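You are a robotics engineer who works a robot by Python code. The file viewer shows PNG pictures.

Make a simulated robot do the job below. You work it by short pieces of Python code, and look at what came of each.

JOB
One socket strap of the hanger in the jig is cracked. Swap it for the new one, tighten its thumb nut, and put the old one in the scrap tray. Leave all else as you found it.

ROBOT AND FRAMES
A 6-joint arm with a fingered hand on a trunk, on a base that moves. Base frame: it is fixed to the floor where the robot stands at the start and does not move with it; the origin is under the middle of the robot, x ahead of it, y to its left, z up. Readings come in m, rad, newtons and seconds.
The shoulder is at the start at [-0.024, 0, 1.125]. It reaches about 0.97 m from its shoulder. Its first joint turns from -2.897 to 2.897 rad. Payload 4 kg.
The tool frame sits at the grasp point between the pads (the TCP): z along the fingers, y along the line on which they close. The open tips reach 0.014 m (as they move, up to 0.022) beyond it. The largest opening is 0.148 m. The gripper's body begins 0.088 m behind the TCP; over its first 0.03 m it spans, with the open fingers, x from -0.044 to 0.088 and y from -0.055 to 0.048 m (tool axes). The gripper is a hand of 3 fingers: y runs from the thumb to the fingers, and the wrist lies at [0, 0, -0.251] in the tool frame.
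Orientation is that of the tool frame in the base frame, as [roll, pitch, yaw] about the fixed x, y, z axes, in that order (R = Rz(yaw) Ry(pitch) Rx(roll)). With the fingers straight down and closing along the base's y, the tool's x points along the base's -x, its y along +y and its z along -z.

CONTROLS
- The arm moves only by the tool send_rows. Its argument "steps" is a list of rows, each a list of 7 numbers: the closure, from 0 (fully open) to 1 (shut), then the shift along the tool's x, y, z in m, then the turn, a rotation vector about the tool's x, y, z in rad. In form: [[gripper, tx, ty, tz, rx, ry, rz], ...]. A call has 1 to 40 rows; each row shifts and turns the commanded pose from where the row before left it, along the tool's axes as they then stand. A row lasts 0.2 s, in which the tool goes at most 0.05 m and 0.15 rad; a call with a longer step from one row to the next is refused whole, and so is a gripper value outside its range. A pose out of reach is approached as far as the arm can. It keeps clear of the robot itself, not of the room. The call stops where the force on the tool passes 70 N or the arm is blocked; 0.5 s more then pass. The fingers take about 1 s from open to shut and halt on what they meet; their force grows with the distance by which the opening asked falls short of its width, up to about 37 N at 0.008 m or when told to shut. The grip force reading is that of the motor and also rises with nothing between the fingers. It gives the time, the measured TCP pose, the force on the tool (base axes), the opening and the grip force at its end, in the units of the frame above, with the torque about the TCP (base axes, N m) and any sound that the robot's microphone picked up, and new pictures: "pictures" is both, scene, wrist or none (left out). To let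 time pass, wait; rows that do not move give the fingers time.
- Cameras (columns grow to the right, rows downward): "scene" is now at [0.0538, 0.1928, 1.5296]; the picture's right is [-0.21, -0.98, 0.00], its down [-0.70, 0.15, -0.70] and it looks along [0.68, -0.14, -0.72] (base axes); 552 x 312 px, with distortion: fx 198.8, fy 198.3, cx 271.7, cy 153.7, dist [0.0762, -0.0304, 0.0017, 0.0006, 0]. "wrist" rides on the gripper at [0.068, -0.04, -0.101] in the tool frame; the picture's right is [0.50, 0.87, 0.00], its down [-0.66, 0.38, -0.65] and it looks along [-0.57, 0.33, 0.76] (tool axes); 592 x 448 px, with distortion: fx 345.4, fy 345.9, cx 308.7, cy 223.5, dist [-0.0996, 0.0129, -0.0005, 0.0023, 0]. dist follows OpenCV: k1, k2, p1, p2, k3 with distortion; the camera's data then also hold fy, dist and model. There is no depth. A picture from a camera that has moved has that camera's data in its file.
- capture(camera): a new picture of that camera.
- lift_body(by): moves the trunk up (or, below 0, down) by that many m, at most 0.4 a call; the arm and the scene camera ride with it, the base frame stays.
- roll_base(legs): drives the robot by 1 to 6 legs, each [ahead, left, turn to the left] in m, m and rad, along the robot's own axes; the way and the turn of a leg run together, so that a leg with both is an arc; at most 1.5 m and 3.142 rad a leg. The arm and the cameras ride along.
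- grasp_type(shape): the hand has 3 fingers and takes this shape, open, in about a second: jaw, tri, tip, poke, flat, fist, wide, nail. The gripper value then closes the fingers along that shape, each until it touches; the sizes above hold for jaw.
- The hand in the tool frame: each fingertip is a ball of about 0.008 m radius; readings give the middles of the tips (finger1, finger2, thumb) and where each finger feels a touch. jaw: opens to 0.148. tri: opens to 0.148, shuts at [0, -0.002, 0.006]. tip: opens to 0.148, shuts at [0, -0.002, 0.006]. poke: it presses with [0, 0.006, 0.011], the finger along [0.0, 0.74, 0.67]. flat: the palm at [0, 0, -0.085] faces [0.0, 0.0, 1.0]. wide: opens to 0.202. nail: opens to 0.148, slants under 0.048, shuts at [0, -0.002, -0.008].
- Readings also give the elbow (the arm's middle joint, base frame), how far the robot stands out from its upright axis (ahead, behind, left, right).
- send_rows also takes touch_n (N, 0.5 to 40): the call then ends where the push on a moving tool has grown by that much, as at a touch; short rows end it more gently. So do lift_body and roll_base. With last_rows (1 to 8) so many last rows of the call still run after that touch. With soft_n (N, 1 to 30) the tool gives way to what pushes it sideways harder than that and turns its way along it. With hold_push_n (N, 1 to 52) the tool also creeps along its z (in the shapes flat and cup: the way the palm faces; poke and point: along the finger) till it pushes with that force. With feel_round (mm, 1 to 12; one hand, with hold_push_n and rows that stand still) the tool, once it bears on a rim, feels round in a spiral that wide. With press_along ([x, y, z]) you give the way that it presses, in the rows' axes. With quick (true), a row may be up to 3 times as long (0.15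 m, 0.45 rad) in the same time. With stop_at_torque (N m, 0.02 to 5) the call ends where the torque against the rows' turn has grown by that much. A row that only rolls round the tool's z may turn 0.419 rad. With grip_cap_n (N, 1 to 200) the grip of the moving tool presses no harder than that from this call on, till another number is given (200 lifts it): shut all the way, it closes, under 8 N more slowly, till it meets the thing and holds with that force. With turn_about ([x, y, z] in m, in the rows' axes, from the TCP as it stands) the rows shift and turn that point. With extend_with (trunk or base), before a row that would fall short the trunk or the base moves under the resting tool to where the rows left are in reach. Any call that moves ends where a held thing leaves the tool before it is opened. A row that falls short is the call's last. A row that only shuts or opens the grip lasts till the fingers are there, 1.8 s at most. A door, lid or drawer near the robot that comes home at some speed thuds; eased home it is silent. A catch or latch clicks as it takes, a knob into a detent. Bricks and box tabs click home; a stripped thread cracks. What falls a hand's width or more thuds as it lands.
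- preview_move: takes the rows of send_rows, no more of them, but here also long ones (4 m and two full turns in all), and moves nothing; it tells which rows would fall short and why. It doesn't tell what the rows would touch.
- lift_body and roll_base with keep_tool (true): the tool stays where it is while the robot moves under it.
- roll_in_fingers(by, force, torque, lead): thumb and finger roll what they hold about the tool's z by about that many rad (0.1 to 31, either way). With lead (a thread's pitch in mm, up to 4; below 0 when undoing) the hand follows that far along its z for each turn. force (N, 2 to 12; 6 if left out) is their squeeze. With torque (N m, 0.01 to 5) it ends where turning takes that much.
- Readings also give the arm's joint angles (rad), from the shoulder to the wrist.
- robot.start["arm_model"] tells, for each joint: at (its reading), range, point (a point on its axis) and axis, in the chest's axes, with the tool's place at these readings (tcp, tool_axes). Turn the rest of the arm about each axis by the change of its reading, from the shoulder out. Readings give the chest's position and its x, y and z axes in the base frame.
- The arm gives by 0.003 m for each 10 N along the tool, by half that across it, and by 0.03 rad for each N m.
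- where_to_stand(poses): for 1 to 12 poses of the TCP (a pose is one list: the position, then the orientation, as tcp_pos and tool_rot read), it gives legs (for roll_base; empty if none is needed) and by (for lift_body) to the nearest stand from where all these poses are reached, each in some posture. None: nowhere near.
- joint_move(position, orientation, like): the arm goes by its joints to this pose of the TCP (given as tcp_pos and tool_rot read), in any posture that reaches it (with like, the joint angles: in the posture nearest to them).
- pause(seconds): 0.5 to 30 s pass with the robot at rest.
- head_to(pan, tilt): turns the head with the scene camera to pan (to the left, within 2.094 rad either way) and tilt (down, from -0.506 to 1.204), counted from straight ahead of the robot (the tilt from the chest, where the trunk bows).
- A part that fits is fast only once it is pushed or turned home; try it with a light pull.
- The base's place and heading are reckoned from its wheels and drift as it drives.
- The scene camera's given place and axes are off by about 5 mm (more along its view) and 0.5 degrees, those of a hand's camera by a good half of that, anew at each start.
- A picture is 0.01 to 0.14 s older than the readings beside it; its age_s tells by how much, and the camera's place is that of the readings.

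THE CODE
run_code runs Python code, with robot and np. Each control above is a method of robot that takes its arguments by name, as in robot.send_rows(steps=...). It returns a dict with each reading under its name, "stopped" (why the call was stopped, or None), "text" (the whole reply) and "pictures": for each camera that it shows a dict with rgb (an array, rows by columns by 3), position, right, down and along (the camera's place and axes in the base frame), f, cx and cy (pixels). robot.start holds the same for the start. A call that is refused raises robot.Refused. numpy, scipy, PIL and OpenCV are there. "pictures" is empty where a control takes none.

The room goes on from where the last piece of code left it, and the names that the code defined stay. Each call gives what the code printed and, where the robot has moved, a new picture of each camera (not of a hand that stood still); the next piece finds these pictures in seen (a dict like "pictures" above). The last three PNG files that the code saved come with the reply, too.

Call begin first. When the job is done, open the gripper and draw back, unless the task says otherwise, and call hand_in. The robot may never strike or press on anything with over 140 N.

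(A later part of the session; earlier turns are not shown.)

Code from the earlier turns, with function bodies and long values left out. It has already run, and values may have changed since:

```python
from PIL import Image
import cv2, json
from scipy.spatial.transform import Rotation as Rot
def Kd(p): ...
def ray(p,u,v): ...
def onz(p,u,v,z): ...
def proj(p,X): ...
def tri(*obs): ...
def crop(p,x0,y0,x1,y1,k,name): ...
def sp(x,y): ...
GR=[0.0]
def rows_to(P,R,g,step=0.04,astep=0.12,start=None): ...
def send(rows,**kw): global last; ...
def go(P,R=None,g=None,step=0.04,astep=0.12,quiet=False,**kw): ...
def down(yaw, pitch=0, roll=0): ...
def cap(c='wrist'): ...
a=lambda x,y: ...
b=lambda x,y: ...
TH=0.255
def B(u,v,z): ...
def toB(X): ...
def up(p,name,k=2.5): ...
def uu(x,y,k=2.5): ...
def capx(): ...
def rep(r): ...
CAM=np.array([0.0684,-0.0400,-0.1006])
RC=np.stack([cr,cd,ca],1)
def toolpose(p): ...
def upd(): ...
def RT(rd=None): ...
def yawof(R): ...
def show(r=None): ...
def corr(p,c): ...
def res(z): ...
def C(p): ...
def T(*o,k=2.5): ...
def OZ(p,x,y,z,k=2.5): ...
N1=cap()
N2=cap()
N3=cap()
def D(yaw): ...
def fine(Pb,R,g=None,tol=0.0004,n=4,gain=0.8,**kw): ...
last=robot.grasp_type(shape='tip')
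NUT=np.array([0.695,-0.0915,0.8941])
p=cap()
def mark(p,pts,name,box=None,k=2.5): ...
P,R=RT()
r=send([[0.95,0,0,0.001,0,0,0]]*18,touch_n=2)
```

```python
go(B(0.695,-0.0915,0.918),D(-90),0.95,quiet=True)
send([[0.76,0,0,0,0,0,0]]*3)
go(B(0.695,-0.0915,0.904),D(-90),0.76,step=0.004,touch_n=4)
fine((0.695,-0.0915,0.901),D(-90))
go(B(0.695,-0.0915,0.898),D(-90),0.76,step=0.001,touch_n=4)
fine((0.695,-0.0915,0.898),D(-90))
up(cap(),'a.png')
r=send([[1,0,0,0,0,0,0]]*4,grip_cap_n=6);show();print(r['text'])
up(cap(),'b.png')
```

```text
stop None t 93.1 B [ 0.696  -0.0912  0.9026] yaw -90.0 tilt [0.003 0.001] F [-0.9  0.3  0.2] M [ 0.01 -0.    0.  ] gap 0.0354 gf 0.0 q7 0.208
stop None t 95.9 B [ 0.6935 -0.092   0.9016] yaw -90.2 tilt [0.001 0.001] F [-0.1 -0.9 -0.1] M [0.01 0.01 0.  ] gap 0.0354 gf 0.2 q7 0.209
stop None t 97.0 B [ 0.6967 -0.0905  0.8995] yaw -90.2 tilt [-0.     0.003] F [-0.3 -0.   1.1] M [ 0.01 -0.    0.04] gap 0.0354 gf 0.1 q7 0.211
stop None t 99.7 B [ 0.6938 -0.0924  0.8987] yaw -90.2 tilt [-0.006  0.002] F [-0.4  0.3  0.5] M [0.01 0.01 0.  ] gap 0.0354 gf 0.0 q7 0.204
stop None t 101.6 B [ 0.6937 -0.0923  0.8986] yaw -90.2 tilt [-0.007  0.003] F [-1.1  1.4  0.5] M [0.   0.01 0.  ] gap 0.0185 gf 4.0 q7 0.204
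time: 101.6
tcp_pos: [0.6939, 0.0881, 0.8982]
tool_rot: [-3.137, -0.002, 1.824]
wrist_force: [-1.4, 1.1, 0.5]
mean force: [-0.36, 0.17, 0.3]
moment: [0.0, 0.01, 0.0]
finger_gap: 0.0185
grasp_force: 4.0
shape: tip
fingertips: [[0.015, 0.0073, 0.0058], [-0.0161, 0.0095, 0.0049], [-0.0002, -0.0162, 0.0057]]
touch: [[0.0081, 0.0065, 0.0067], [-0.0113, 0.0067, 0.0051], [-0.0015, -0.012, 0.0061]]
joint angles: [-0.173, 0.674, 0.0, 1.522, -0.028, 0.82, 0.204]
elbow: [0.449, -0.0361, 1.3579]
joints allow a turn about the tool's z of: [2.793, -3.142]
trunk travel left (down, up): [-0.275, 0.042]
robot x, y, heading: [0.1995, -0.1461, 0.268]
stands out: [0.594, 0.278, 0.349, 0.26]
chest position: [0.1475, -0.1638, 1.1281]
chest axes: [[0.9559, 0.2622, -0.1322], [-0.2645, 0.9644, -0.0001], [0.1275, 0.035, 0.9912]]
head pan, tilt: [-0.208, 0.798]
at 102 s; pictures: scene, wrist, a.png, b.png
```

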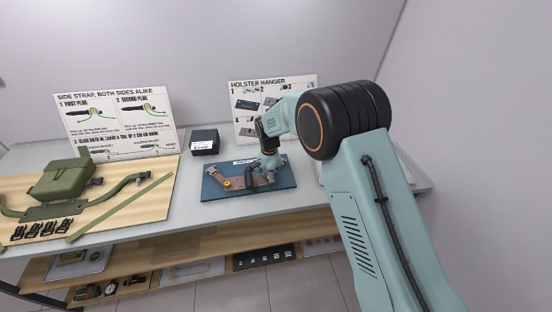

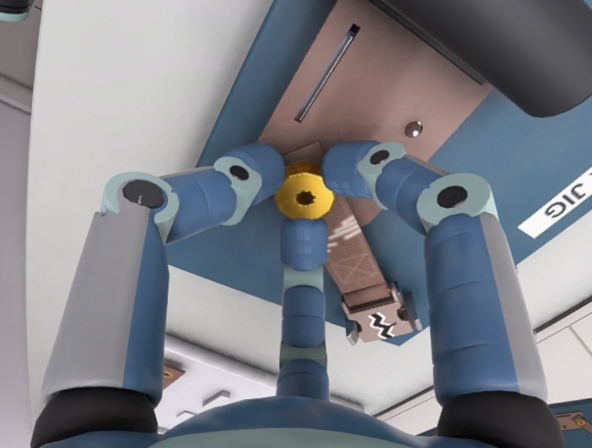

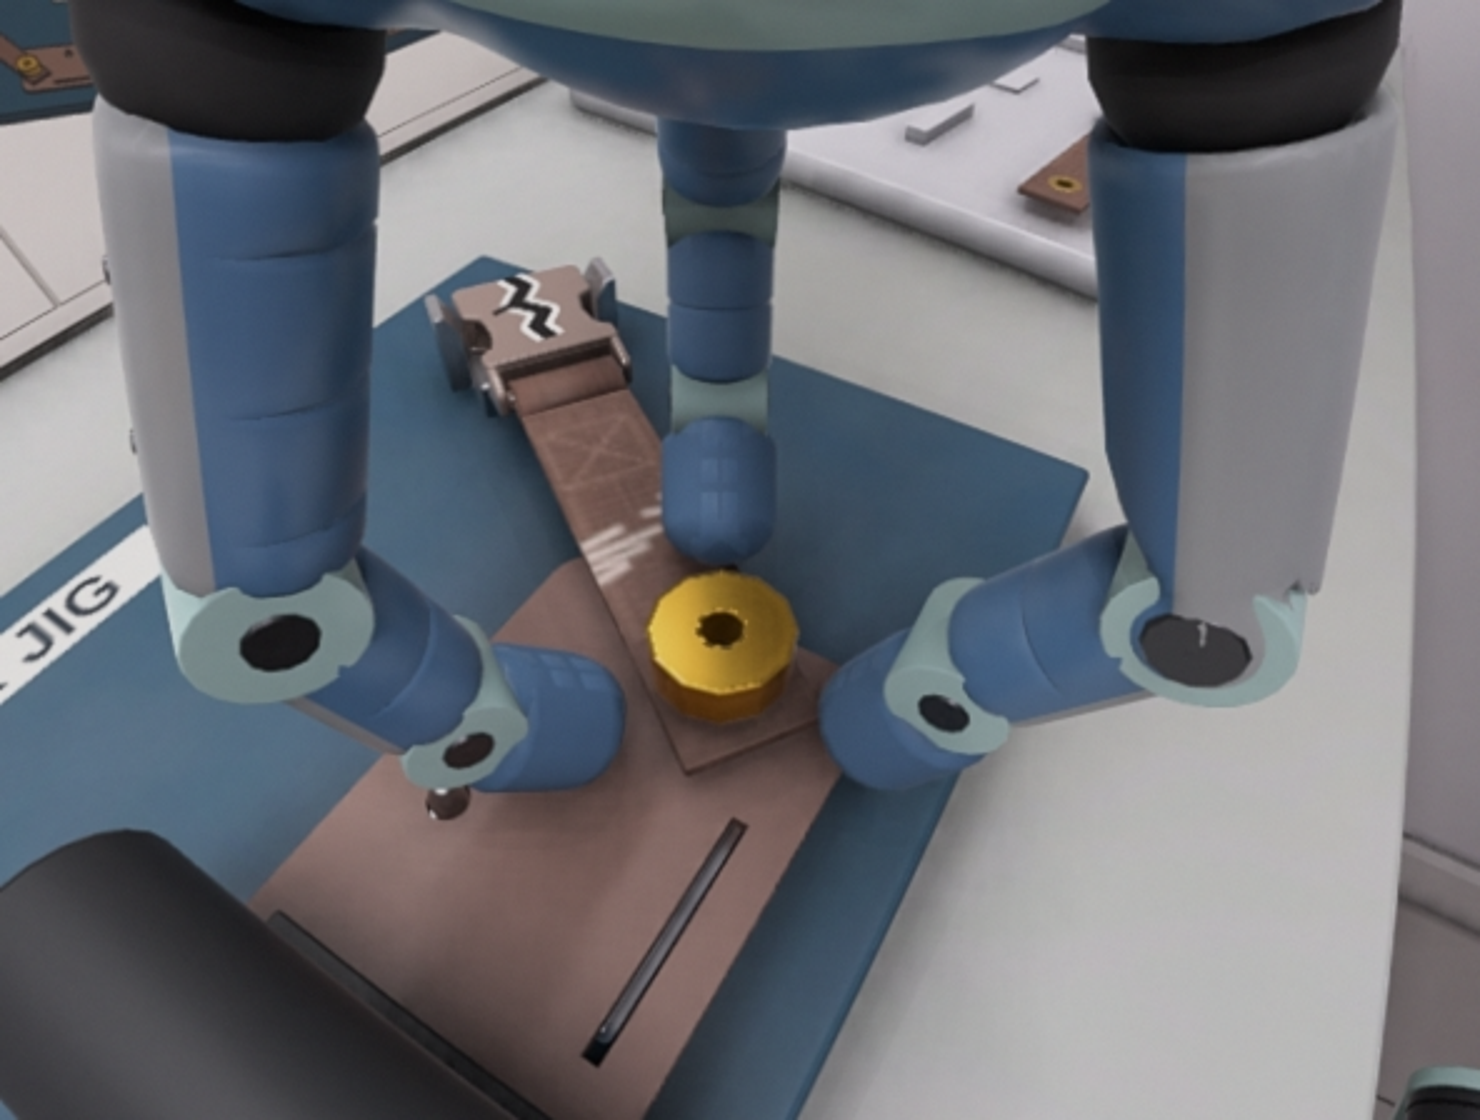

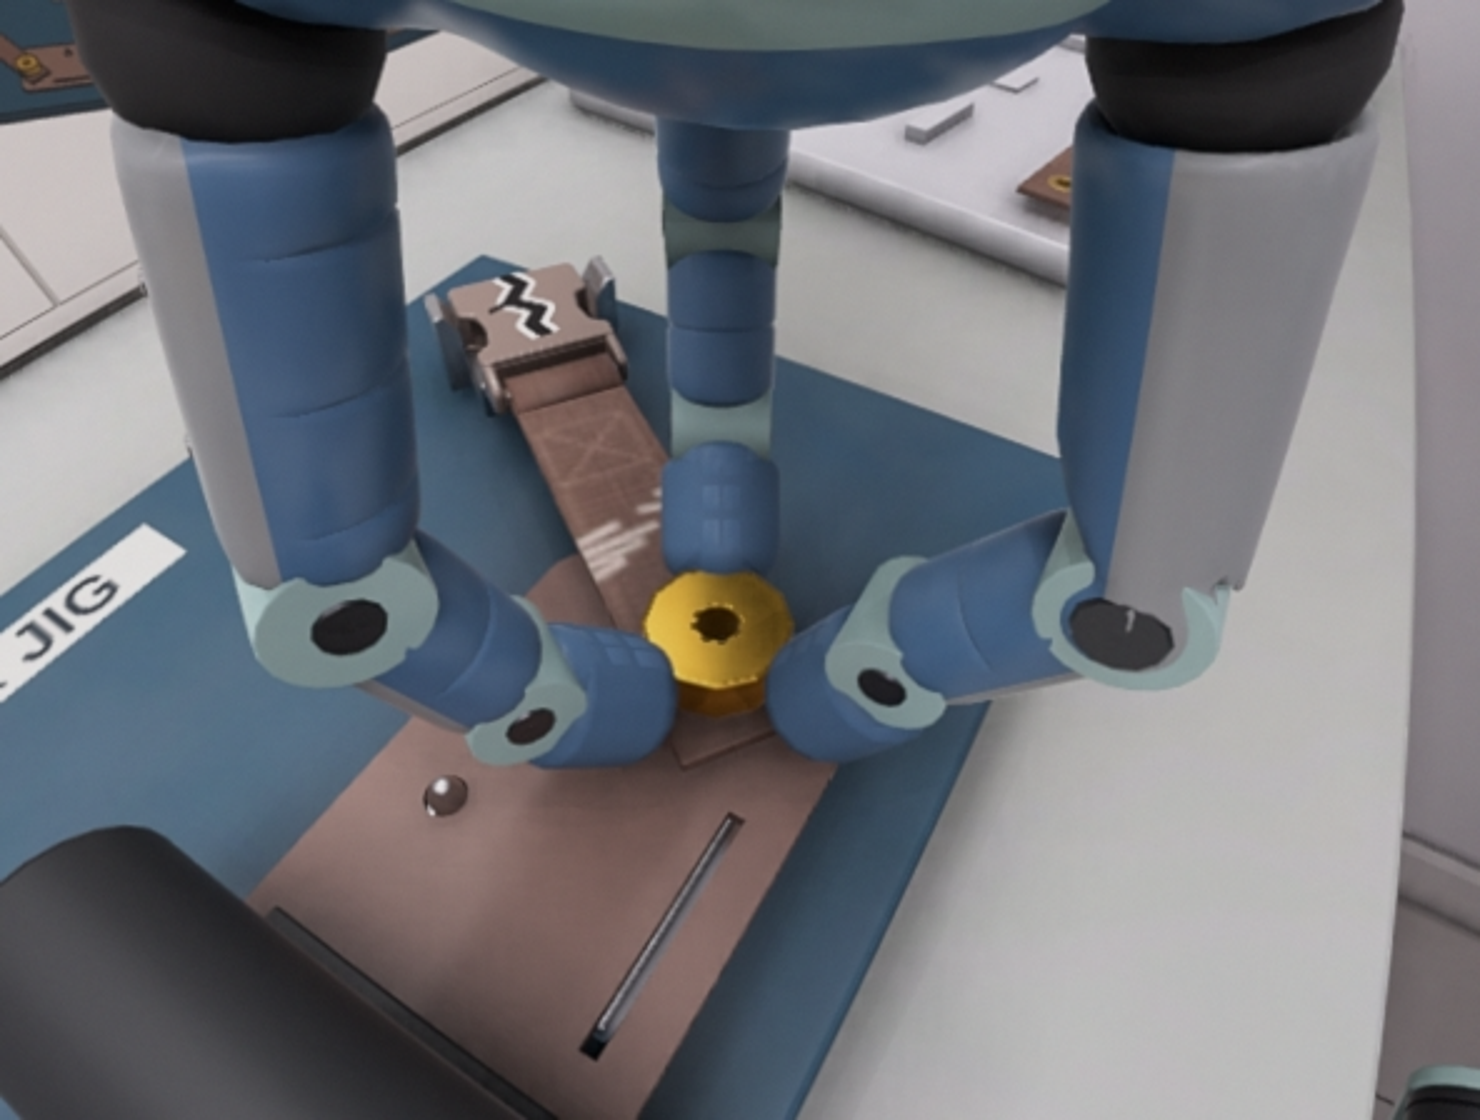

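```python
G0=cap()
send([[0.76,0,0,0,0,0,0]]*3)
def st(tag=''):
    p=cap();P,R=toolpose(p);zt=toB(R.apply([0,0,1]))
    print(tag,(toB(P)*1000).round(1),(zt[:2]*1000).round(1),round(np.degrees(yawof(R)-TH),2),'tcp',(toB(last['tcp_pos'])*1000).round(1),last['joint angles'])
    return p
def rel(d,n=1,still=2,g=None,**kw):
    g=GR[0] if g is None else g
    R=RT()[1]; t=R.inv().apply(B(*d))/n
    return send([[g,*map(float,t),0,0,0]]*n+[[g,0,0,0,0,0,0]]*still,**kw)
pp=[st('start')]
for d in [(0,0,0.004),(0.0005,0,0),(0.0005,0,0),(0.0005,0,0),(-0.0005,0,0),(-0.0005,0,0),(0,0.0005,0),(0,0.0005,0),(0,-0.0005,0),(0,-0.0005,0),(0,0,-0.0005),(0,0,-0.0005),(0,0,0)]:
    rel(d);pp.append(st(str(d)))
# check the reported motion against the image
def track(p0,p1,X,h=14):
    u0=proj(C(p0),X)[0];u1=proj(C(p1),X)[0]
    g0=cv2.cvtColor(p0['rgb'],cv2.COLOR_RGB2GRAY);g1=cv2.cvtColor(p1['rgb'],cv2.COLOR_RGB2GRAY)
    q,s_,e=cv2.calcOpticalFlowPyrLK(g0,g1,np.float32([u0]),np.float32([u1]),winSize=(2*h+1,2*h+1),maxLevel=1,flags=cv2.OPTFLOW_USE_INITIAL_FLOW)
    return (u1-u0).round(2),(q[0]-u0).round(2)
for i in range(1,len(pp)): print(track(pp[i-1],pp[i],B(0.816,-0.0692,0.865)),track(pp[i-1],pp[i],B(0.6806,-0.0719,0.8767)))
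```

```text
start [693.6 -92.3 898.6] [-6.3  2.3] -90.21 tcp [693.7 -89.8 898.3] [-0.173, 0.674, 0.0, 1.522, -0.028, 0.82, 0.204]
(0, 0, 0.004) [695.6 -91.  903.1] [-5.8  0.5] -90.09 tcp [696.8 -91.1 901.5] [-0.173, 0.668, 0.0, 1.517, -0.028, 0.829, 0.204]
(0.0005, 0, 0) [695.5 -91.  903.1] [-5.9  0.4] -90.08 tcp [696.7 -91.1 901.4] [-0.173, 0.668, 0.0, 1.517, -0.028, 0.829, 0.204]
(0.0005, 0, 0) [695.5 -91.  903.1] [-5.9  0.4] -90.08 tcp [696.7 -91.1 901.4] [-0.173, 0.668, 0.0, 1.517, -0.028, 0.829, 0.204]
(0.0005, 0, 0) [695.8 -91.5 900.8] [-4.6  2. ] -90.11 tcp [696.8 -91.  902. ] [-0.171, 0.67, 0.0, 1.513, -0.028, 0.833, 0.202]
(-0.0005, 0, 0) [695.8 -89.9 902.8] [-5.6  1.2] -90.05 tcp [695.7 -91.3 900.7] [-0.173, 0.668, 0.0, 1.517, -0.028, 0.829, 0.204]
(-0.0005, 0, 0) [695.9 -91.  901.9] [-3.4  2.5] -90.02 tcp [695.8 -91.6 901.6] [-0.171, 0.668, 0.0, 1.518, -0.028, 0.829, 0.202]
(0, 0.0005, 0) [696.7 -92.5 903.3] [-6.   2.1] -90.05 tcp [696.  -92.9 903.5] [-0.171, 0.667, 0.0, 1.518, -0.028, 0.831, 0.202]
(0, 0.0005, 0) [695.3 -91.3 902.3] [-5.3  0.9] -90.09 tcp [696.1 -91.  903.1] [-0.173, 0.667, 0.0, 1.517, -0.028, 0.831, 0.204]
(0, -0.0005, 0) [695.3 -91.3 902.3] [-5.4  0.9] -90.09 tcp [696.1 -91.  903.1] [-0.173, 0.667, 0.0, 1.517, -0.028, 0.831, 0.204]
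(0, -0.0005, 0) [695.  -91.8 901.4] [-3.8  1.4] -89.98 tcp [694.4 -89.9 902.4] [-0.171, 0.667, 0.0, 1.524, -0.028, 0.827, 0.202]
(0, 0, -0.0005) [695.5 -91.4 901.2] [-4.8  1.7] -90.07 tcp [695.4 -93.4 900.5] [-0.171, 0.67, 0.0, 1.518, -0.028, 0.827, 0.202]
(0, 0, -0.0005) [694.4 -91.6 900.6] [-4.9  1.7] -89.98 tcp [693.8 -91.6 901. ] [-0.173, 0.668, 0.0, 1.522, -0.028, 0.826, 0.204]
(0, 0, 0) [694.5 -91.6 900.6] [-4.9  1.7] -89.98 tcp [694.  -91.5 901.1] [-0.173, 0.668, 0.0, 1.522, -0.028, 0.826, 0.204]
(array([-7.94, -4.86]), array([-1.35, -7.88])) (array([-5.63, -4.39]), array([-1.66, -6.3 ]))
(array([0.1, 0.1]), array([ 0.19, -0.12])) (array([0.22, 0.16]), array([0.29, 0.07]))
(array([-0.03,  0.  ]), array([-0.38,  0.26])) (array([-0.01,  0.  ]), array([-0.19,  0.26]))
(array([2.13, 1.66]), array([ 0.17, -0.12])) (array([-0.21,  1.01]), array([-1.97, -1.81]))
(array([-3.82, -0.07]), array([-0.02,  0.4 ])) (array([-1.66,  1.33]), array([1.9 , 1.86]))
(array([ 1.78, -0.68]), array([ 0.74, -0.19])) (array([ 0.95, -1.64]), array([ 1.86, -2.08]))
(array([ 0.55, -3.58]), array([-0.03,  0.02])) (array([ 0.29, -5.42]), array([-0.07, -0.88]))
(array([0.63, 3.31]), array([ 0.13, -0.09])) (array([1.39, 5.19]), array([-1.61,  1.61]))
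(array([0.03, 0.03]), array([-0.16,  0.05])) (array([0.04, 0.04]), array([0.09, 0.14]))
(array([1.3 , 0.75]), array([-0.14,  0.37])) (array([1.27, 0.17]), array([3.59, 1.06]))
(array([-0.69,  0.19]), array([-0.16,  0.05])) (array([-1.72,  0.39]), array([-2.21, -0.46]))
(array([1.7 , 1.59]), array([0.51, 0.08])) (array([2.69, 1.64]), array([0.65, 3.16]))
(array([-0.05, -0.13]), array([-0.12, -0.06])) (array([-0.17, -0.18]), array([-0.14, -0.08]))
at 112 s; pictures: scene, wrist
```

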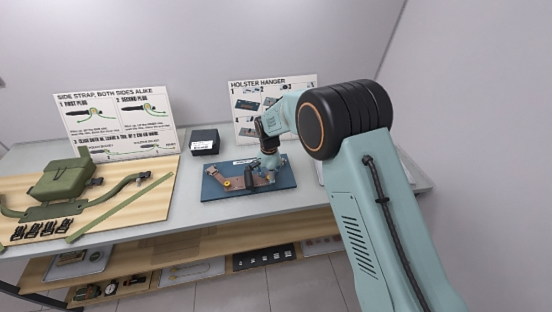

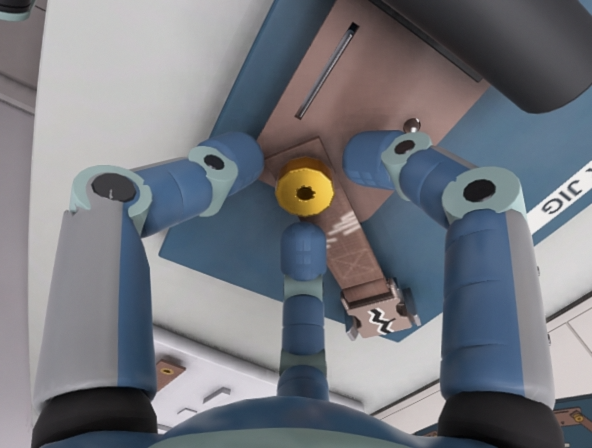

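```python
ims=[np.array(Image.fromarray(p['rgb'][0:200,240:470]).resize((460,400),Image.BICUBIC)) for p in pp[1:13]]
Image.fromarray(np.vstack([np.hstack(ims[i:i+4]) for i in (0,4,8)])).save('a.png')
def lk(p0,p1,uv,h=10):
    g0=cv2.cvtColor(p0['rgb'],cv2.COLOR_RGB2GRAY);g1=cv2.cvtColor(p1['rgb'],cv2.COLOR_RGB2GRAY)
    q,s_,e=cv2.calcOpticalFlowPyrLK(g0,g1,np.float32(uv),None,winSize=(2*h+1,2*h+1),maxLevel=2)
    return q-np.float32(uv)
uv=[(545,215),(305,193),(380,320),(355,25),(165,255),(318,137)]
for p in pp[1:]: print(lk(pp[1],p,uv).round(1).tolist())
```

```text
[[0.0, 0.0], [0.0, 0.0], [0.0, 0.0], [0.0, 0.0], [0.0, 0.0], [0.0, 0.0]]
[[0.0, 0.30000001192092896], [0.4000000059604645, 0.20000000298023224], [0.10000000149011612, 0.20000000298023224], [0.30000001192092896, 0.20000000298023224], [-0.0, 0.30000001192092896], [0.4000000059604645, -0.20000000298023224]]
[[0.30000001192092896, 0.10000000149011612], [0.10000000149011612, 0.20000000298023224], [0.10000000149011612, 0.10000000149011612], [0.30000001192092896, 0.20000000298023224], [0.30000001192092896, 0.0], [0.10000000149011612, 0.4000000059604645]]
[[-0.6000000238418579, -0.8999999761581421], [-1.7000000476837158, -1.2000000476837158], [-1.0, -0.5], [-1.899999976158142, -2.0], [-1.399999976158142, -0.699999988079071], [-1.7999999523162842, -1.100000023841858]]
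[[0.30000001192092896, 0.20000000298023224], [-0.0, 0.20000000298023224], [0.10000000149011612, 0.20000000298023224], [0.20000000298023224, 0.20000000298023224], [0.30000001192092896, 0.0], [0.0, 0.4000000059604645]]
[[1.7999999523162842, -0.8999999761581421], [1.899999976158142, -1.2999999523162842], [1.399999976158142, -0.6000000238418579], [2.4000000953674316, -2.0], [0.800000011920929, -0.6000000238418579], [2.299999952316284, -1.7000000476837158]]
[[0.8999999761581421, -2.0999999046325684], [1.7000000476837158, -2.799999952316284], [1.100000023841858, -2.0], [2.0, -2.700000047683716], [1.399999976158142, -1.899999976158142], [2.0, -2.700000047683716]]
[[-1.100000023841858, -1.0], [0.30000001192092896, -1.2999999523162842], [-0.20000000298023224, -1.399999976158142], [-0.0, -0.4000000059604645], [0.5, -1.0], [0.30000001192092896, -1.2000000476837158]]
[[-0.8999999761581421, -1.0], [0.30000001192092896, -1.2999999523162842], [-0.20000000298023224, -1.2999999523162842], [0.0, -0.4000000059604645], [0.6000000238418579, -1.0], [0.30000001192092896, -1.100000023841858]]
[[2.799999952316284, 0.10000000149011612], [3.5999999046325684, 0.20000000298023224], [2.5999999046325684, 0.10000000149011612], [4.599999904632568, 0.10000000149011612], [2.5999999046325684, 0.0], [4.0, 0.10000000149011612]]
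[[2.9000000953674316, 0.10000000149011612], [1.600000023841858, 0.20000000298023224], [1.600000023841858, 0.699999988079071], [2.700000047683716, -1.600000023841858], [0.6000000238418579, 0.30000001192092896], [2.0999999046325684, -0.0]]
[[1.7999999523162842, 2.4000000953674316], [2.200000047683716, 3.200000047683716], [1.5, 2.200000047683716], [2.799999952316284, 3.0999999046325684], [1.2000000476837158, 2.200000047683716], [2.5999999046325684, 2.799999952316284]]
[[1.7000000476837158, 2.200000047683716], [2.0, 3.0], [1.399999976158142, 2.0999999046325684], [2.5999999046325684, 3.0], [1.2000000476837158, 2.0999999046325684], [2.4000000953674316, 2.700000047683716]]
at 112 s; pictures: a.png
```

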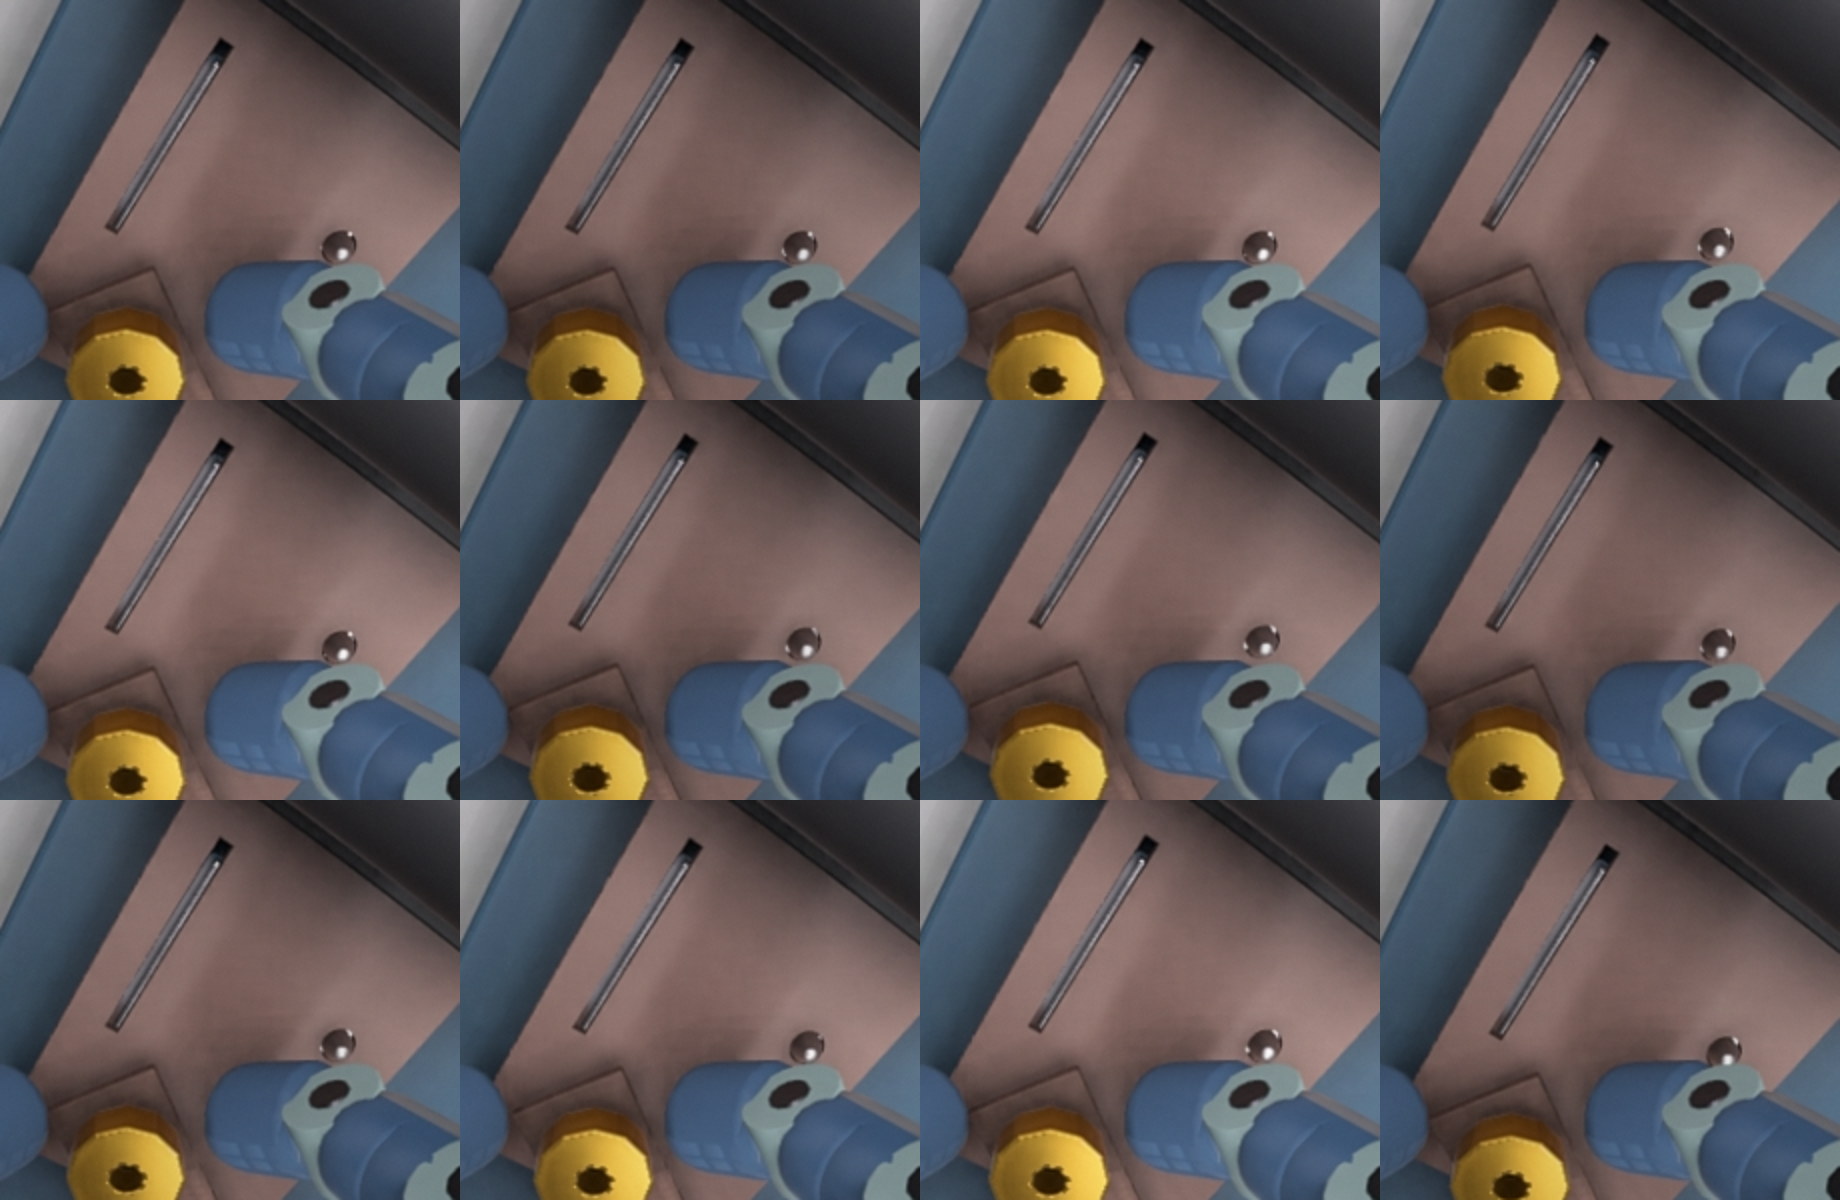

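```python
class Est: pass
E=Est()
def meas():
    p=cap();P,R=toolpose(p);E.pic=p
    P2,R2=RT(last)
    return (P*0.6+P2*0.4),R
def reset():
    E.P,E.R=meas();E.n=1;E.lastm=E.P.copy()
def send(rows,free=True,**kw):
    global last
    kw.setdefault('pictures','none')
    last=robot.send_rows(steps=rows,**kw); GR[0]=rows[-1][0]
    if last['stopped'] or any(k in kw for k in('hold_push_n','soft_n','feel_round','turn_about','extend_with')):
        reset(); return last
    L=0
    for r_ in rows:
        E.P=E.P+E.R.apply(r_[1:4]);E.R=E.R*Rot.from_rotvec(r_[4:7]);L+=np.linalg.norm(r_[1:4])+0.05*np.linalg.norm(r_[4:7])
    P,R=meas()
    if L>0.05: E.n=min(E.n,2)
    if free and np.linalg.norm(P-E.lastm)>0.0005:
        E.n=min(E.n+1,8)
        E.P=E.P+(P-E.P)/E.n; E.R=E.R*Rot.from_rotvec((E.R.inv()*R).as_rotvec()/E.n)
    E.lastm=P
    return last
def show(r=None):
    r=r or last
    P,R=E.P,E.R; Pm,Rm=toolpose(E.pic); zt=toB(Rm.apply([0,0,1]))
    print('stop',(r['stopped'] or '')[:70],'t',r['time'],'cmd',(toB(P)*1000).round(1),'meas',(toB(E.lastm)*1000).round(1),'yaw %.1f'%np.degrees(yawof(Rm)-TH),'tilt',zt[:2].round(3),'F',toB(r.get('mean force',r['wrist_force'])).round(1),'M',toB(r['moment']).round(2),'gap',r['finger_gap'],'gf',r['grasp_force'],'q7',r['joint angles'][-1],[ (k,r[k]) for k in r if 'sound' in k or 'heard' in k])
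def go(Pb,R=None,g=None,step=0.04,astep=0.12,quiet=False,still=2,**kw):
    if R is None: R=E.R
    if g is None: g=GR[0]
    rows=rows_to(B(*Pb),R,g,step,astep,start=(E.P,E.R))+[[float(g),0,0,0,0,0,0]]*still
    for i in range(0,len(rows),40):
        r=send(rows[i:i+40],**kw)
        if r['stopped']: break
    if not quiet or r['stopped']: show(r)
    return r
def rel(d,**kw): return go(toB(E.P)+np.array(d),**kw)
def grip(g,n=3,**kw):
    r=send([[float(g),0,0,0,0,0,0]]*n,**kw);show(r);return r
def fixed(p,P=None,R=None):
    # picture with the pose replaced by the filtered one
    P=E.P if P is None else P;R=R or toolpose(p)[1]
    q=dict(p);q['position']=P+R.apply(CAM);M=R.as_matrix()@RC;q['right'],q['down'],q['along']=M.T;return q
def nuthole(p,guess,rad=11):
    im=p['rgb'].astype(float);u0,v0=guess
    for it in range(3):
        yy,xx=np.mgrid[:448,:592];m=(xx-u0)**2+(yy-v0)**2<rad**2
        r_=im[...,0];hi=np.percentile(r_[m],90);lo=np.percentile(r_[m],5)
        w=np.clip((0.5*(hi+lo)-r_)/(0.2*(hi-lo))+0.5,0,1)*m
        u0,v0=(w*xx).sum()/w.sum(),(w*yy).sum()/w.sum()
    return u0,v0
reset();E.P=B(0.6948,-0.0916,0.9008);E.n=4
h=nuthole(E.pic,(306,193));print(h,toB(onz(C(fixed(E.pic)),*h,0.8945)))
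go((0.695,-0.0915,0.898),D(-90),step=0.002)
h=nuthole(E.pic,(306,197));print(h,toB(onz(C(fixed(E.pic)),*h,0.8945)))
print(proj(C(fixed(E.pic)),E.P+E.R.apply([0,0,0.0035])))
```

```text
(np.float64(304.3901628678023), np.float64(192.92790348369593)) [ 0.6956 -0.0928  0.8945]
stop  t 113.0 cmd [695.  -91.3 898. ] meas [695.  -90.6 898.1] yaw -90.0 tilt [ 0.005 -0.   ] F [ 0.6 -1.   0.1] M [ 0.02  0.01 -0.03] gap 0.0353 gf 0.1 q7 0.209 []
(np.float64(303.97528718988315), np.float64(196.8132380860443)) [ 0.6957 -0.0925  0.8945]
[[303.9401 194.1223]]
at 113 s; pictures: scene, wrist
```

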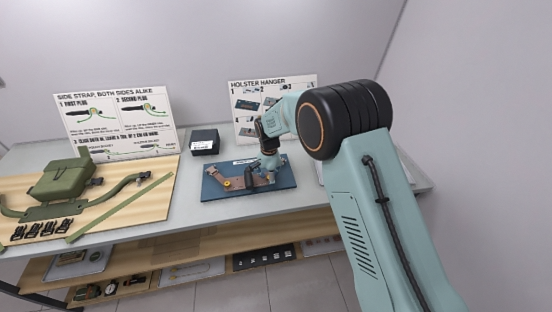

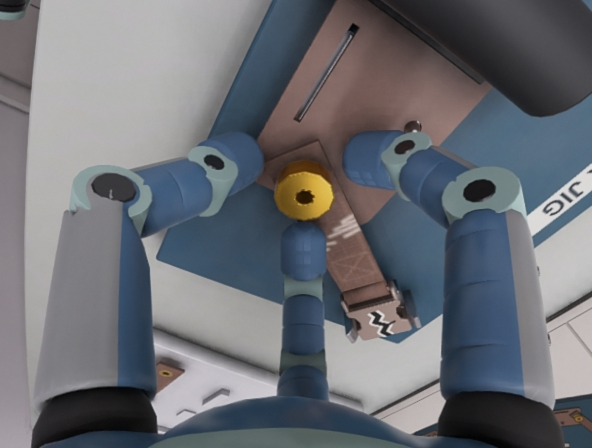

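```python
go((0.6956,-0.0923,0.898),D(-90),step=0.002)
A0=E.pic;print(nuthole(A0,(304,195)))
r=robot.roll_in_fingers(by=-3.14,lead=-1.0,force=8);last=r;print(r['text']);reset();show()
up(E.pic,'a.png')
```

```text
stop  t 113.7 cmd [695.7 -92.3 897.9] meas [696.3 -92.2 897.4] yaw -90.1 tilt [0.004 0.   ] F [ 0.1 -0.4 -0.1] M [-0.02  0.01  0.  ] gap 0.0353 gf 0.1 q7 0.206 []
(np.float64(302.3395680101175), np.float64(194.56578027756518))
time: 133.2
tcp_pos: [0.6951, 0.0862, 0.8998]
tool_rot: [3.14, -0.002, -2.201]
wrist_force: [-0.8, -0.9, -0.1]
mean force: [-0.24, -0.46, -0.35]
moment: [-0.01, -0.01, 0.0]
finger_gap: 0.0237
grasp_force: 0.1
shape: tip
fingertips: [[0.0171, 0.0082, 0.005], [-0.0174, 0.0118, 0.0058], [0.0, -0.0187, 0.0066]]
joint angles: [-0.173, 0.665, 0.0, 1.529, -0.031, 0.819, -2.051]
elbow: [0.4446, -0.0352, 1.3604]
trunk travel left (down, up): [-0.275, 0.042]
robot x, y, heading: [0.1995, -0.1461, 0.268]
stands out: [0.592, 0.278, 0.349, 0.26]
chest position: [0.1476, -0.1638, 1.1281]
chest axes: [[0.9559, 0.2622, -0.1322], [-0.2645, 0.9644, 0.0], [0.1275, 0.035, 0.9912]]
head pan, tilt: [-0.208, 0.798]
fingers rolled: -3.142
strokes: 3
stop  t 133.2 cmd [693.3 -91.9 900.3] meas [693.3 -91.9 900.3] yaw 39.3 tilt [-0.003 -0.002] F [-0.3 -0.4 -0.4] M [-0.01 -0.01  0.  ] gap 0.0237 gf 0.1 q7 -2.051 []
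at 133 s; pictures: scene, wrist, a.png
```

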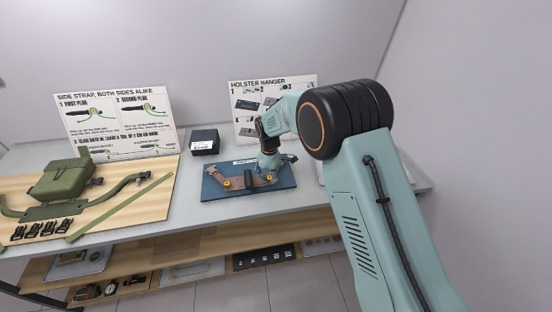

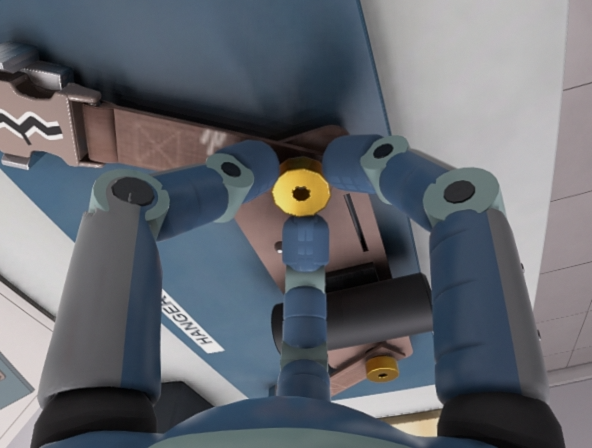

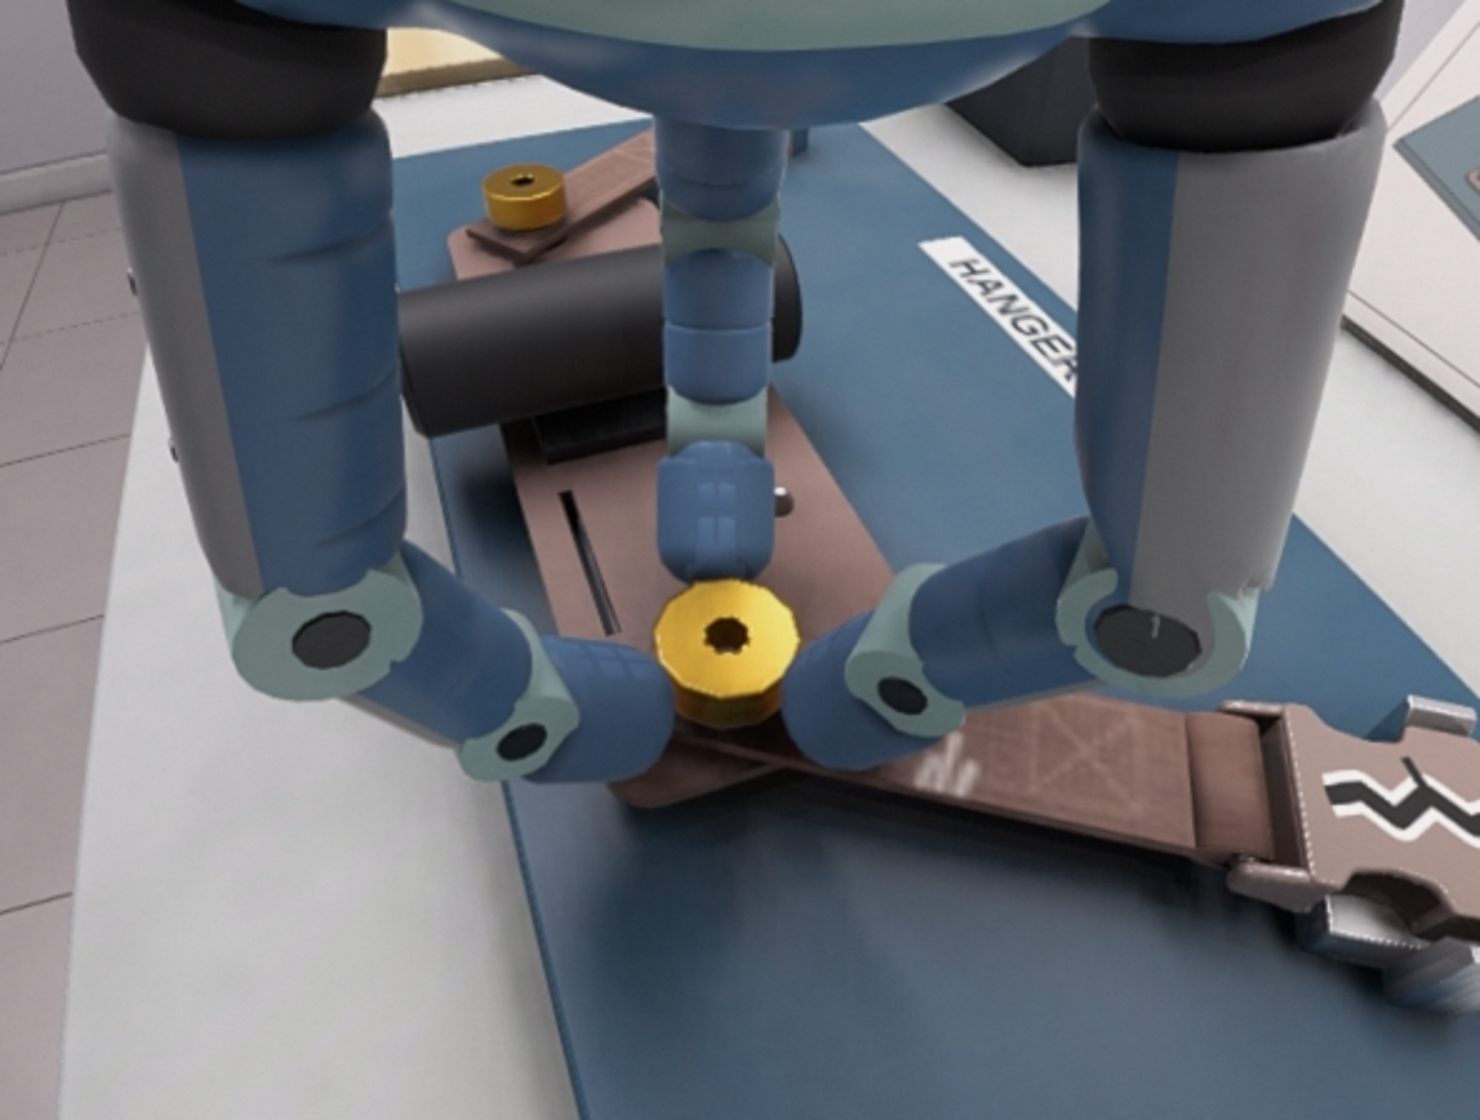

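```python
def nutlook(yaws=(35,-55,-145),z=None,c=(0.6955,-0.092),g=0.72):
    ps=[]
    z=z or toB(E.P)[2]
    send([[g,0,0,0,0,0,0]]*2)
    for y in yaws:
        go((c[0],c[1],z),D(y),g,quiet=True,astep=0.14)
        p=fixed(E.pic);gs=proj(C(p),B(c[0],c[1],NZ[0]))[0]
        ps.append((C(p),*nuthole(p,gs)))
    X,e=tri(*ps);print('nut',(toB(X)*1000).round(1),np.round(np.array(e)*1000,1),[np.round(q[1:],1) for q in ps]);show()
    return toB(X)
NZ=[0.895]
n1=nutlook(z=0.900)
```

```text
nut [694.1 -91.3 894.5] [0.5 0.3 0.7] [array([307.6, 191.4]), array([303.9, 188.7]), array([296.7, 190.4])]
stop  t 140.7 cmd [696.  -92.4 899.9] meas [696.9 -93.2 899.6] yaw -145.0 tilt [-0.002 -0.001] F [ 0.2  0.1 -0.2] M [ 0.03 -0.01  0.  ] gap 0.0425 gf 0.1 q7 1.164 []
at 141 s; pictures: scene, wrist
```

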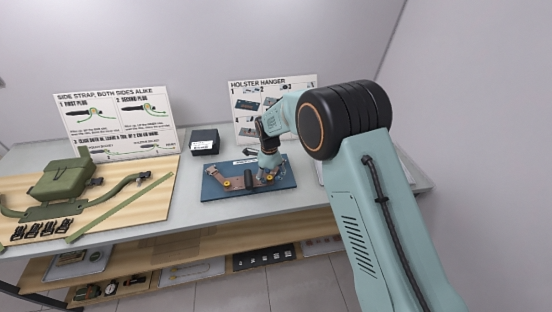

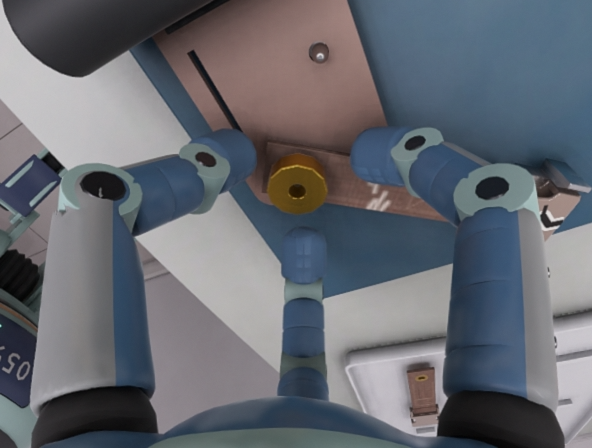

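```python
go((0.6943,-0.0914,0.8985),D(-145),0.76,step=0.002)
r=robot.roll_in_fingers(by=-6.28,lead=-1.0,force=8);last=r;print(r['text']);reset();show()
up(E.pic,'a.png')
```

```text
stop  t 141.8 cmd [694.3 -91.4 898.7] meas [694.2 -91.3 899.2] yaw -144.9 tilt [-0.002 -0.   ] F [-0.1 -0.1  0.4] M [-0.01 -0.02  0.01] gap 0.0351 gf 0.1 q7 1.166 []
time: 195.8
tcp_pos: [0.69, 0.0867, 0.9018]
tool_rot: [-3.135, -0.004, -0.531]
wrist_force: [-0.6, -0.4, 0.6]
mean force: [-2.32, 1.34, 0.44]
moment: [0.01, 0.0, -0.02]
finger_gap: 0.0088
grasp_force: 36.9
shape: tip
fingertips: [[-0.0012, 0.0029, 0.0014], [-0.0041, -0.0027, 0.0044], [0.0004, -0.0113, 0.0016]]
joint angles: [-0.176, 0.653, 0.0, 1.552, -0.033, 0.799, 2.567]
elbow: [0.4415, -0.0336, 1.366]
trunk travel left (down, up): [-0.275, 0.042]
robot x, y, heading: [0.1995, -0.1461, 0.268]
stands out: [0.64, 0.278, 0.349, 0.26]
chest position: [0.1473, -0.1641, 1.128]
chest axes: [[0.956, 0.2621, -0.132], [-0.2644, 0.9644, 0.0001], [0.1274, 0.0348, 0.9912]]
head pan, tilt: [-0.208, 0.798]
fingers rolled: -5.603
strokes: 6
stopped: the grip shut on nothing
stop the grip shut on nothing t 195.8 cmd [689.1 -90.2 901.2] meas [689.1 -90.2 901.2] yaw 134.9 tilt [0.008 0.004] F [-1.9  1.9  0.4] M [ 0.01 -0.   -0.02] gap 0.0088 gf 36.9 q7 2.567 []
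at 196 s; pictures: scene, wrist, a.png
```

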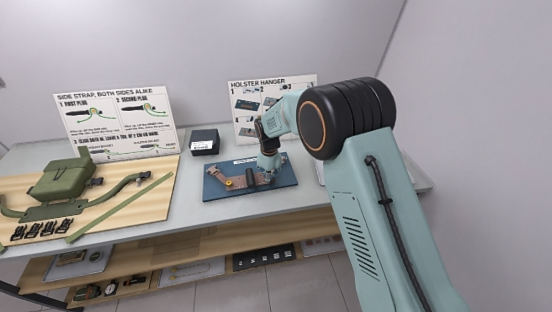

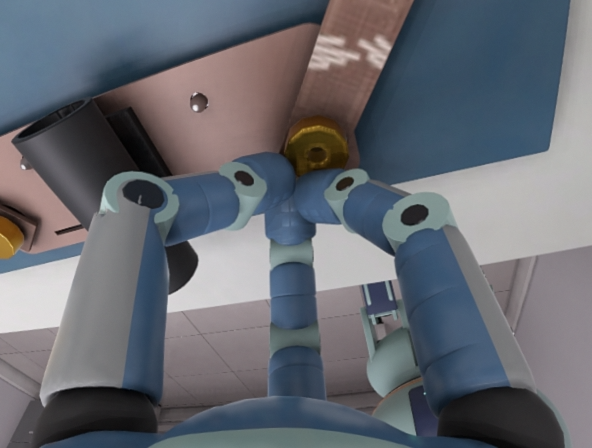

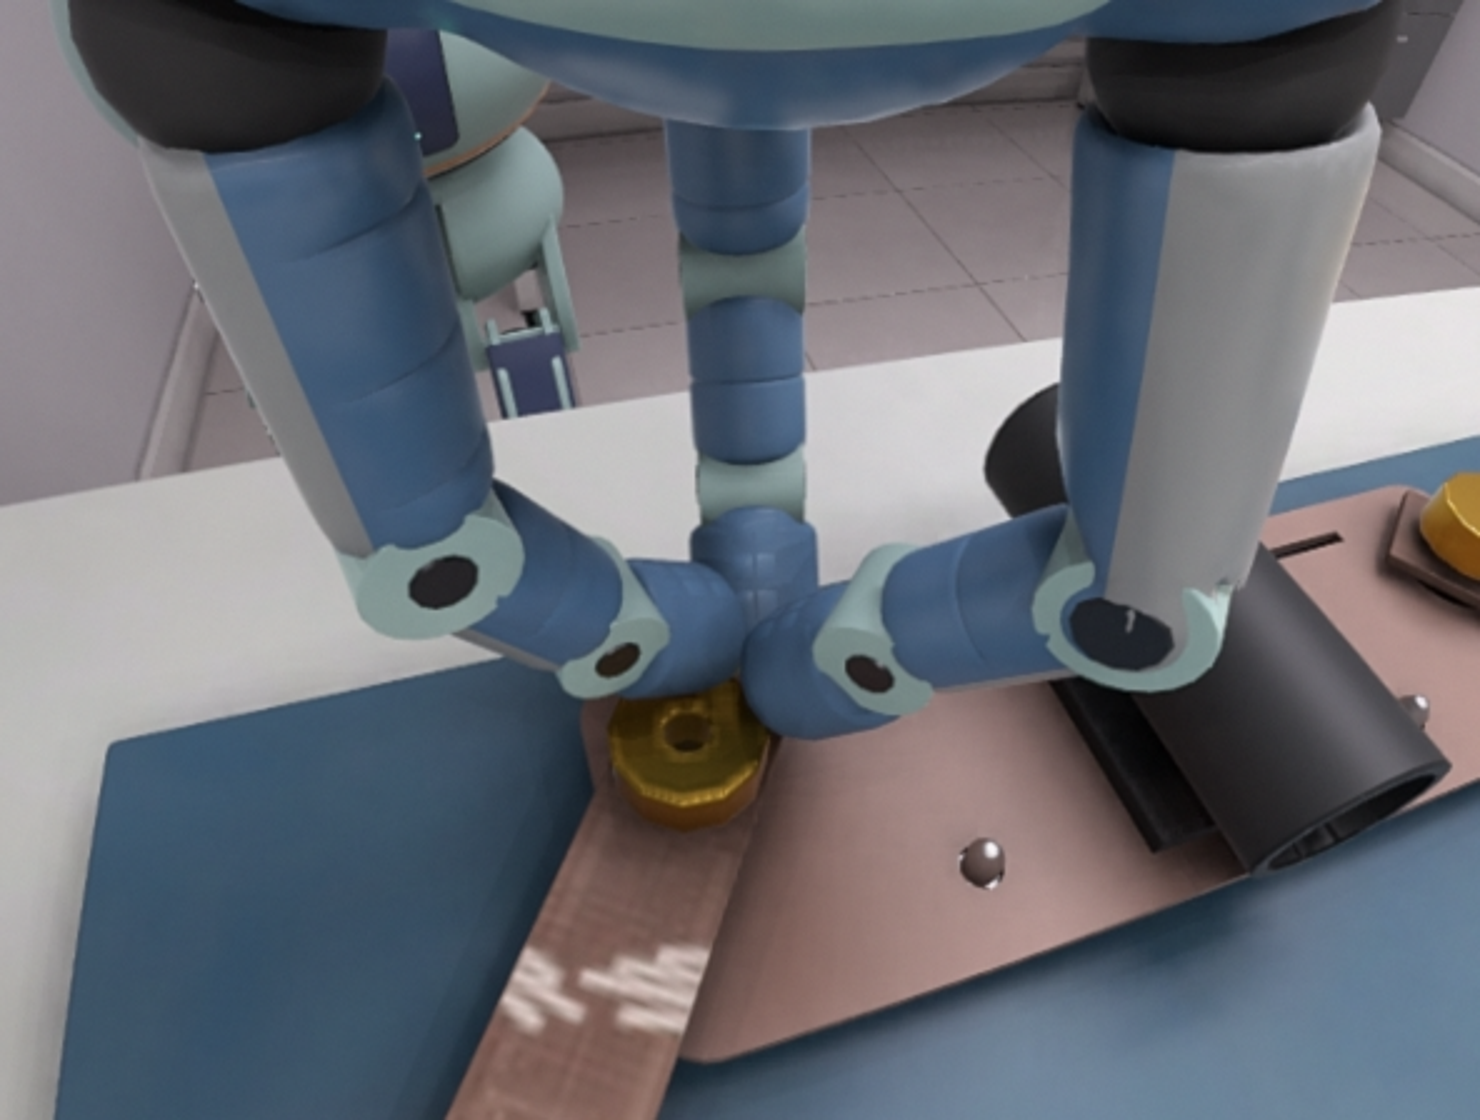

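```python
GR[0]=1.0
r=rel((-0.001,0.001,0.012),g=1.0,step=0.002)
r=rel((0,0,0.02),g=1.0,step=0.005)
grip(0.3)
go((0.71,-0.11,0.95),D(-210),0.0,still=4);K1=fixed(E.pic);up(K1,'a.png')
go((0.71,-0.11,0.95),D(-120),0.0);K2=fixed(E.pic);up(K2,'b.png')
go((0.71,-0.11,0.95),D(-30),0.0);K3=fixed(E.pic);up(K3,'c.png')
```

```text
stop stopped in row 4: the held thing left the tool; the commanded pose is  t 197.0 cmd [688.2 -89.4 903.5] meas [688.2 -89.4 903.5] yaw 135.0 tilt [0.005 0.001] F [-1.4 -0.1  2.3] M [-0.03 -0.03 -0.06] gap 0.0001 gf 12.0 q7 2.569 []
stop  t 198.7 cmd [688.  -89.3 923.6] meas [687.8 -89.3 923.8] yaw 134.9 tilt [0.007 0.002] F [-0.1  0.2  0.4] M [ 0.01 -0.    0.  ] gap 0.0001 gf 6.1 q7 2.569 []
stop  t 200.3 cmd [688.  -89.3 923.6] meas [687.7 -89.3 923.7] yaw 134.9 tilt [0.007 0.002] F [-0.   0.1  0.4] M [ 0.02 -0.01  0.03] gap 0.1008 gf 0.1 q7 2.569 []
stop  t 201.8 cmd [ 709.7 -109.7  949.6] meas [ 709.1 -109.   948.9] yaw 150.0 tilt [-0.    -0.003] F [-0.  -0.1  0.1] M [-0.02  0.01 -0.02] gap 0.148 gf 0.1 q7 2.264 []
stop  t 205.1 cmd [ 710.4 -110.   949.8] meas [ 711.2 -110.1  949.5] yaw -119.8 tilt [ 0.002 -0.   ] F [ 0.3  0.  -0.5] M [-0.02  0.01  0.04] gap 0.148 gf 0.0 q7 0.688 []
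stop  t 208.5 cmd [ 710.5 -109.7  949.9] meas [ 711.4 -109.1  949.8] yaw -30.2 tilt [ 0.002 -0.001] F [ 0.1 -0.  -0.1] M [-0.    0.02  0.03] gap 0.148 gf 0.1 q7 -0.88 []
at 209 s; pictures: scene, wrist, a.png, b.png, c.png
```

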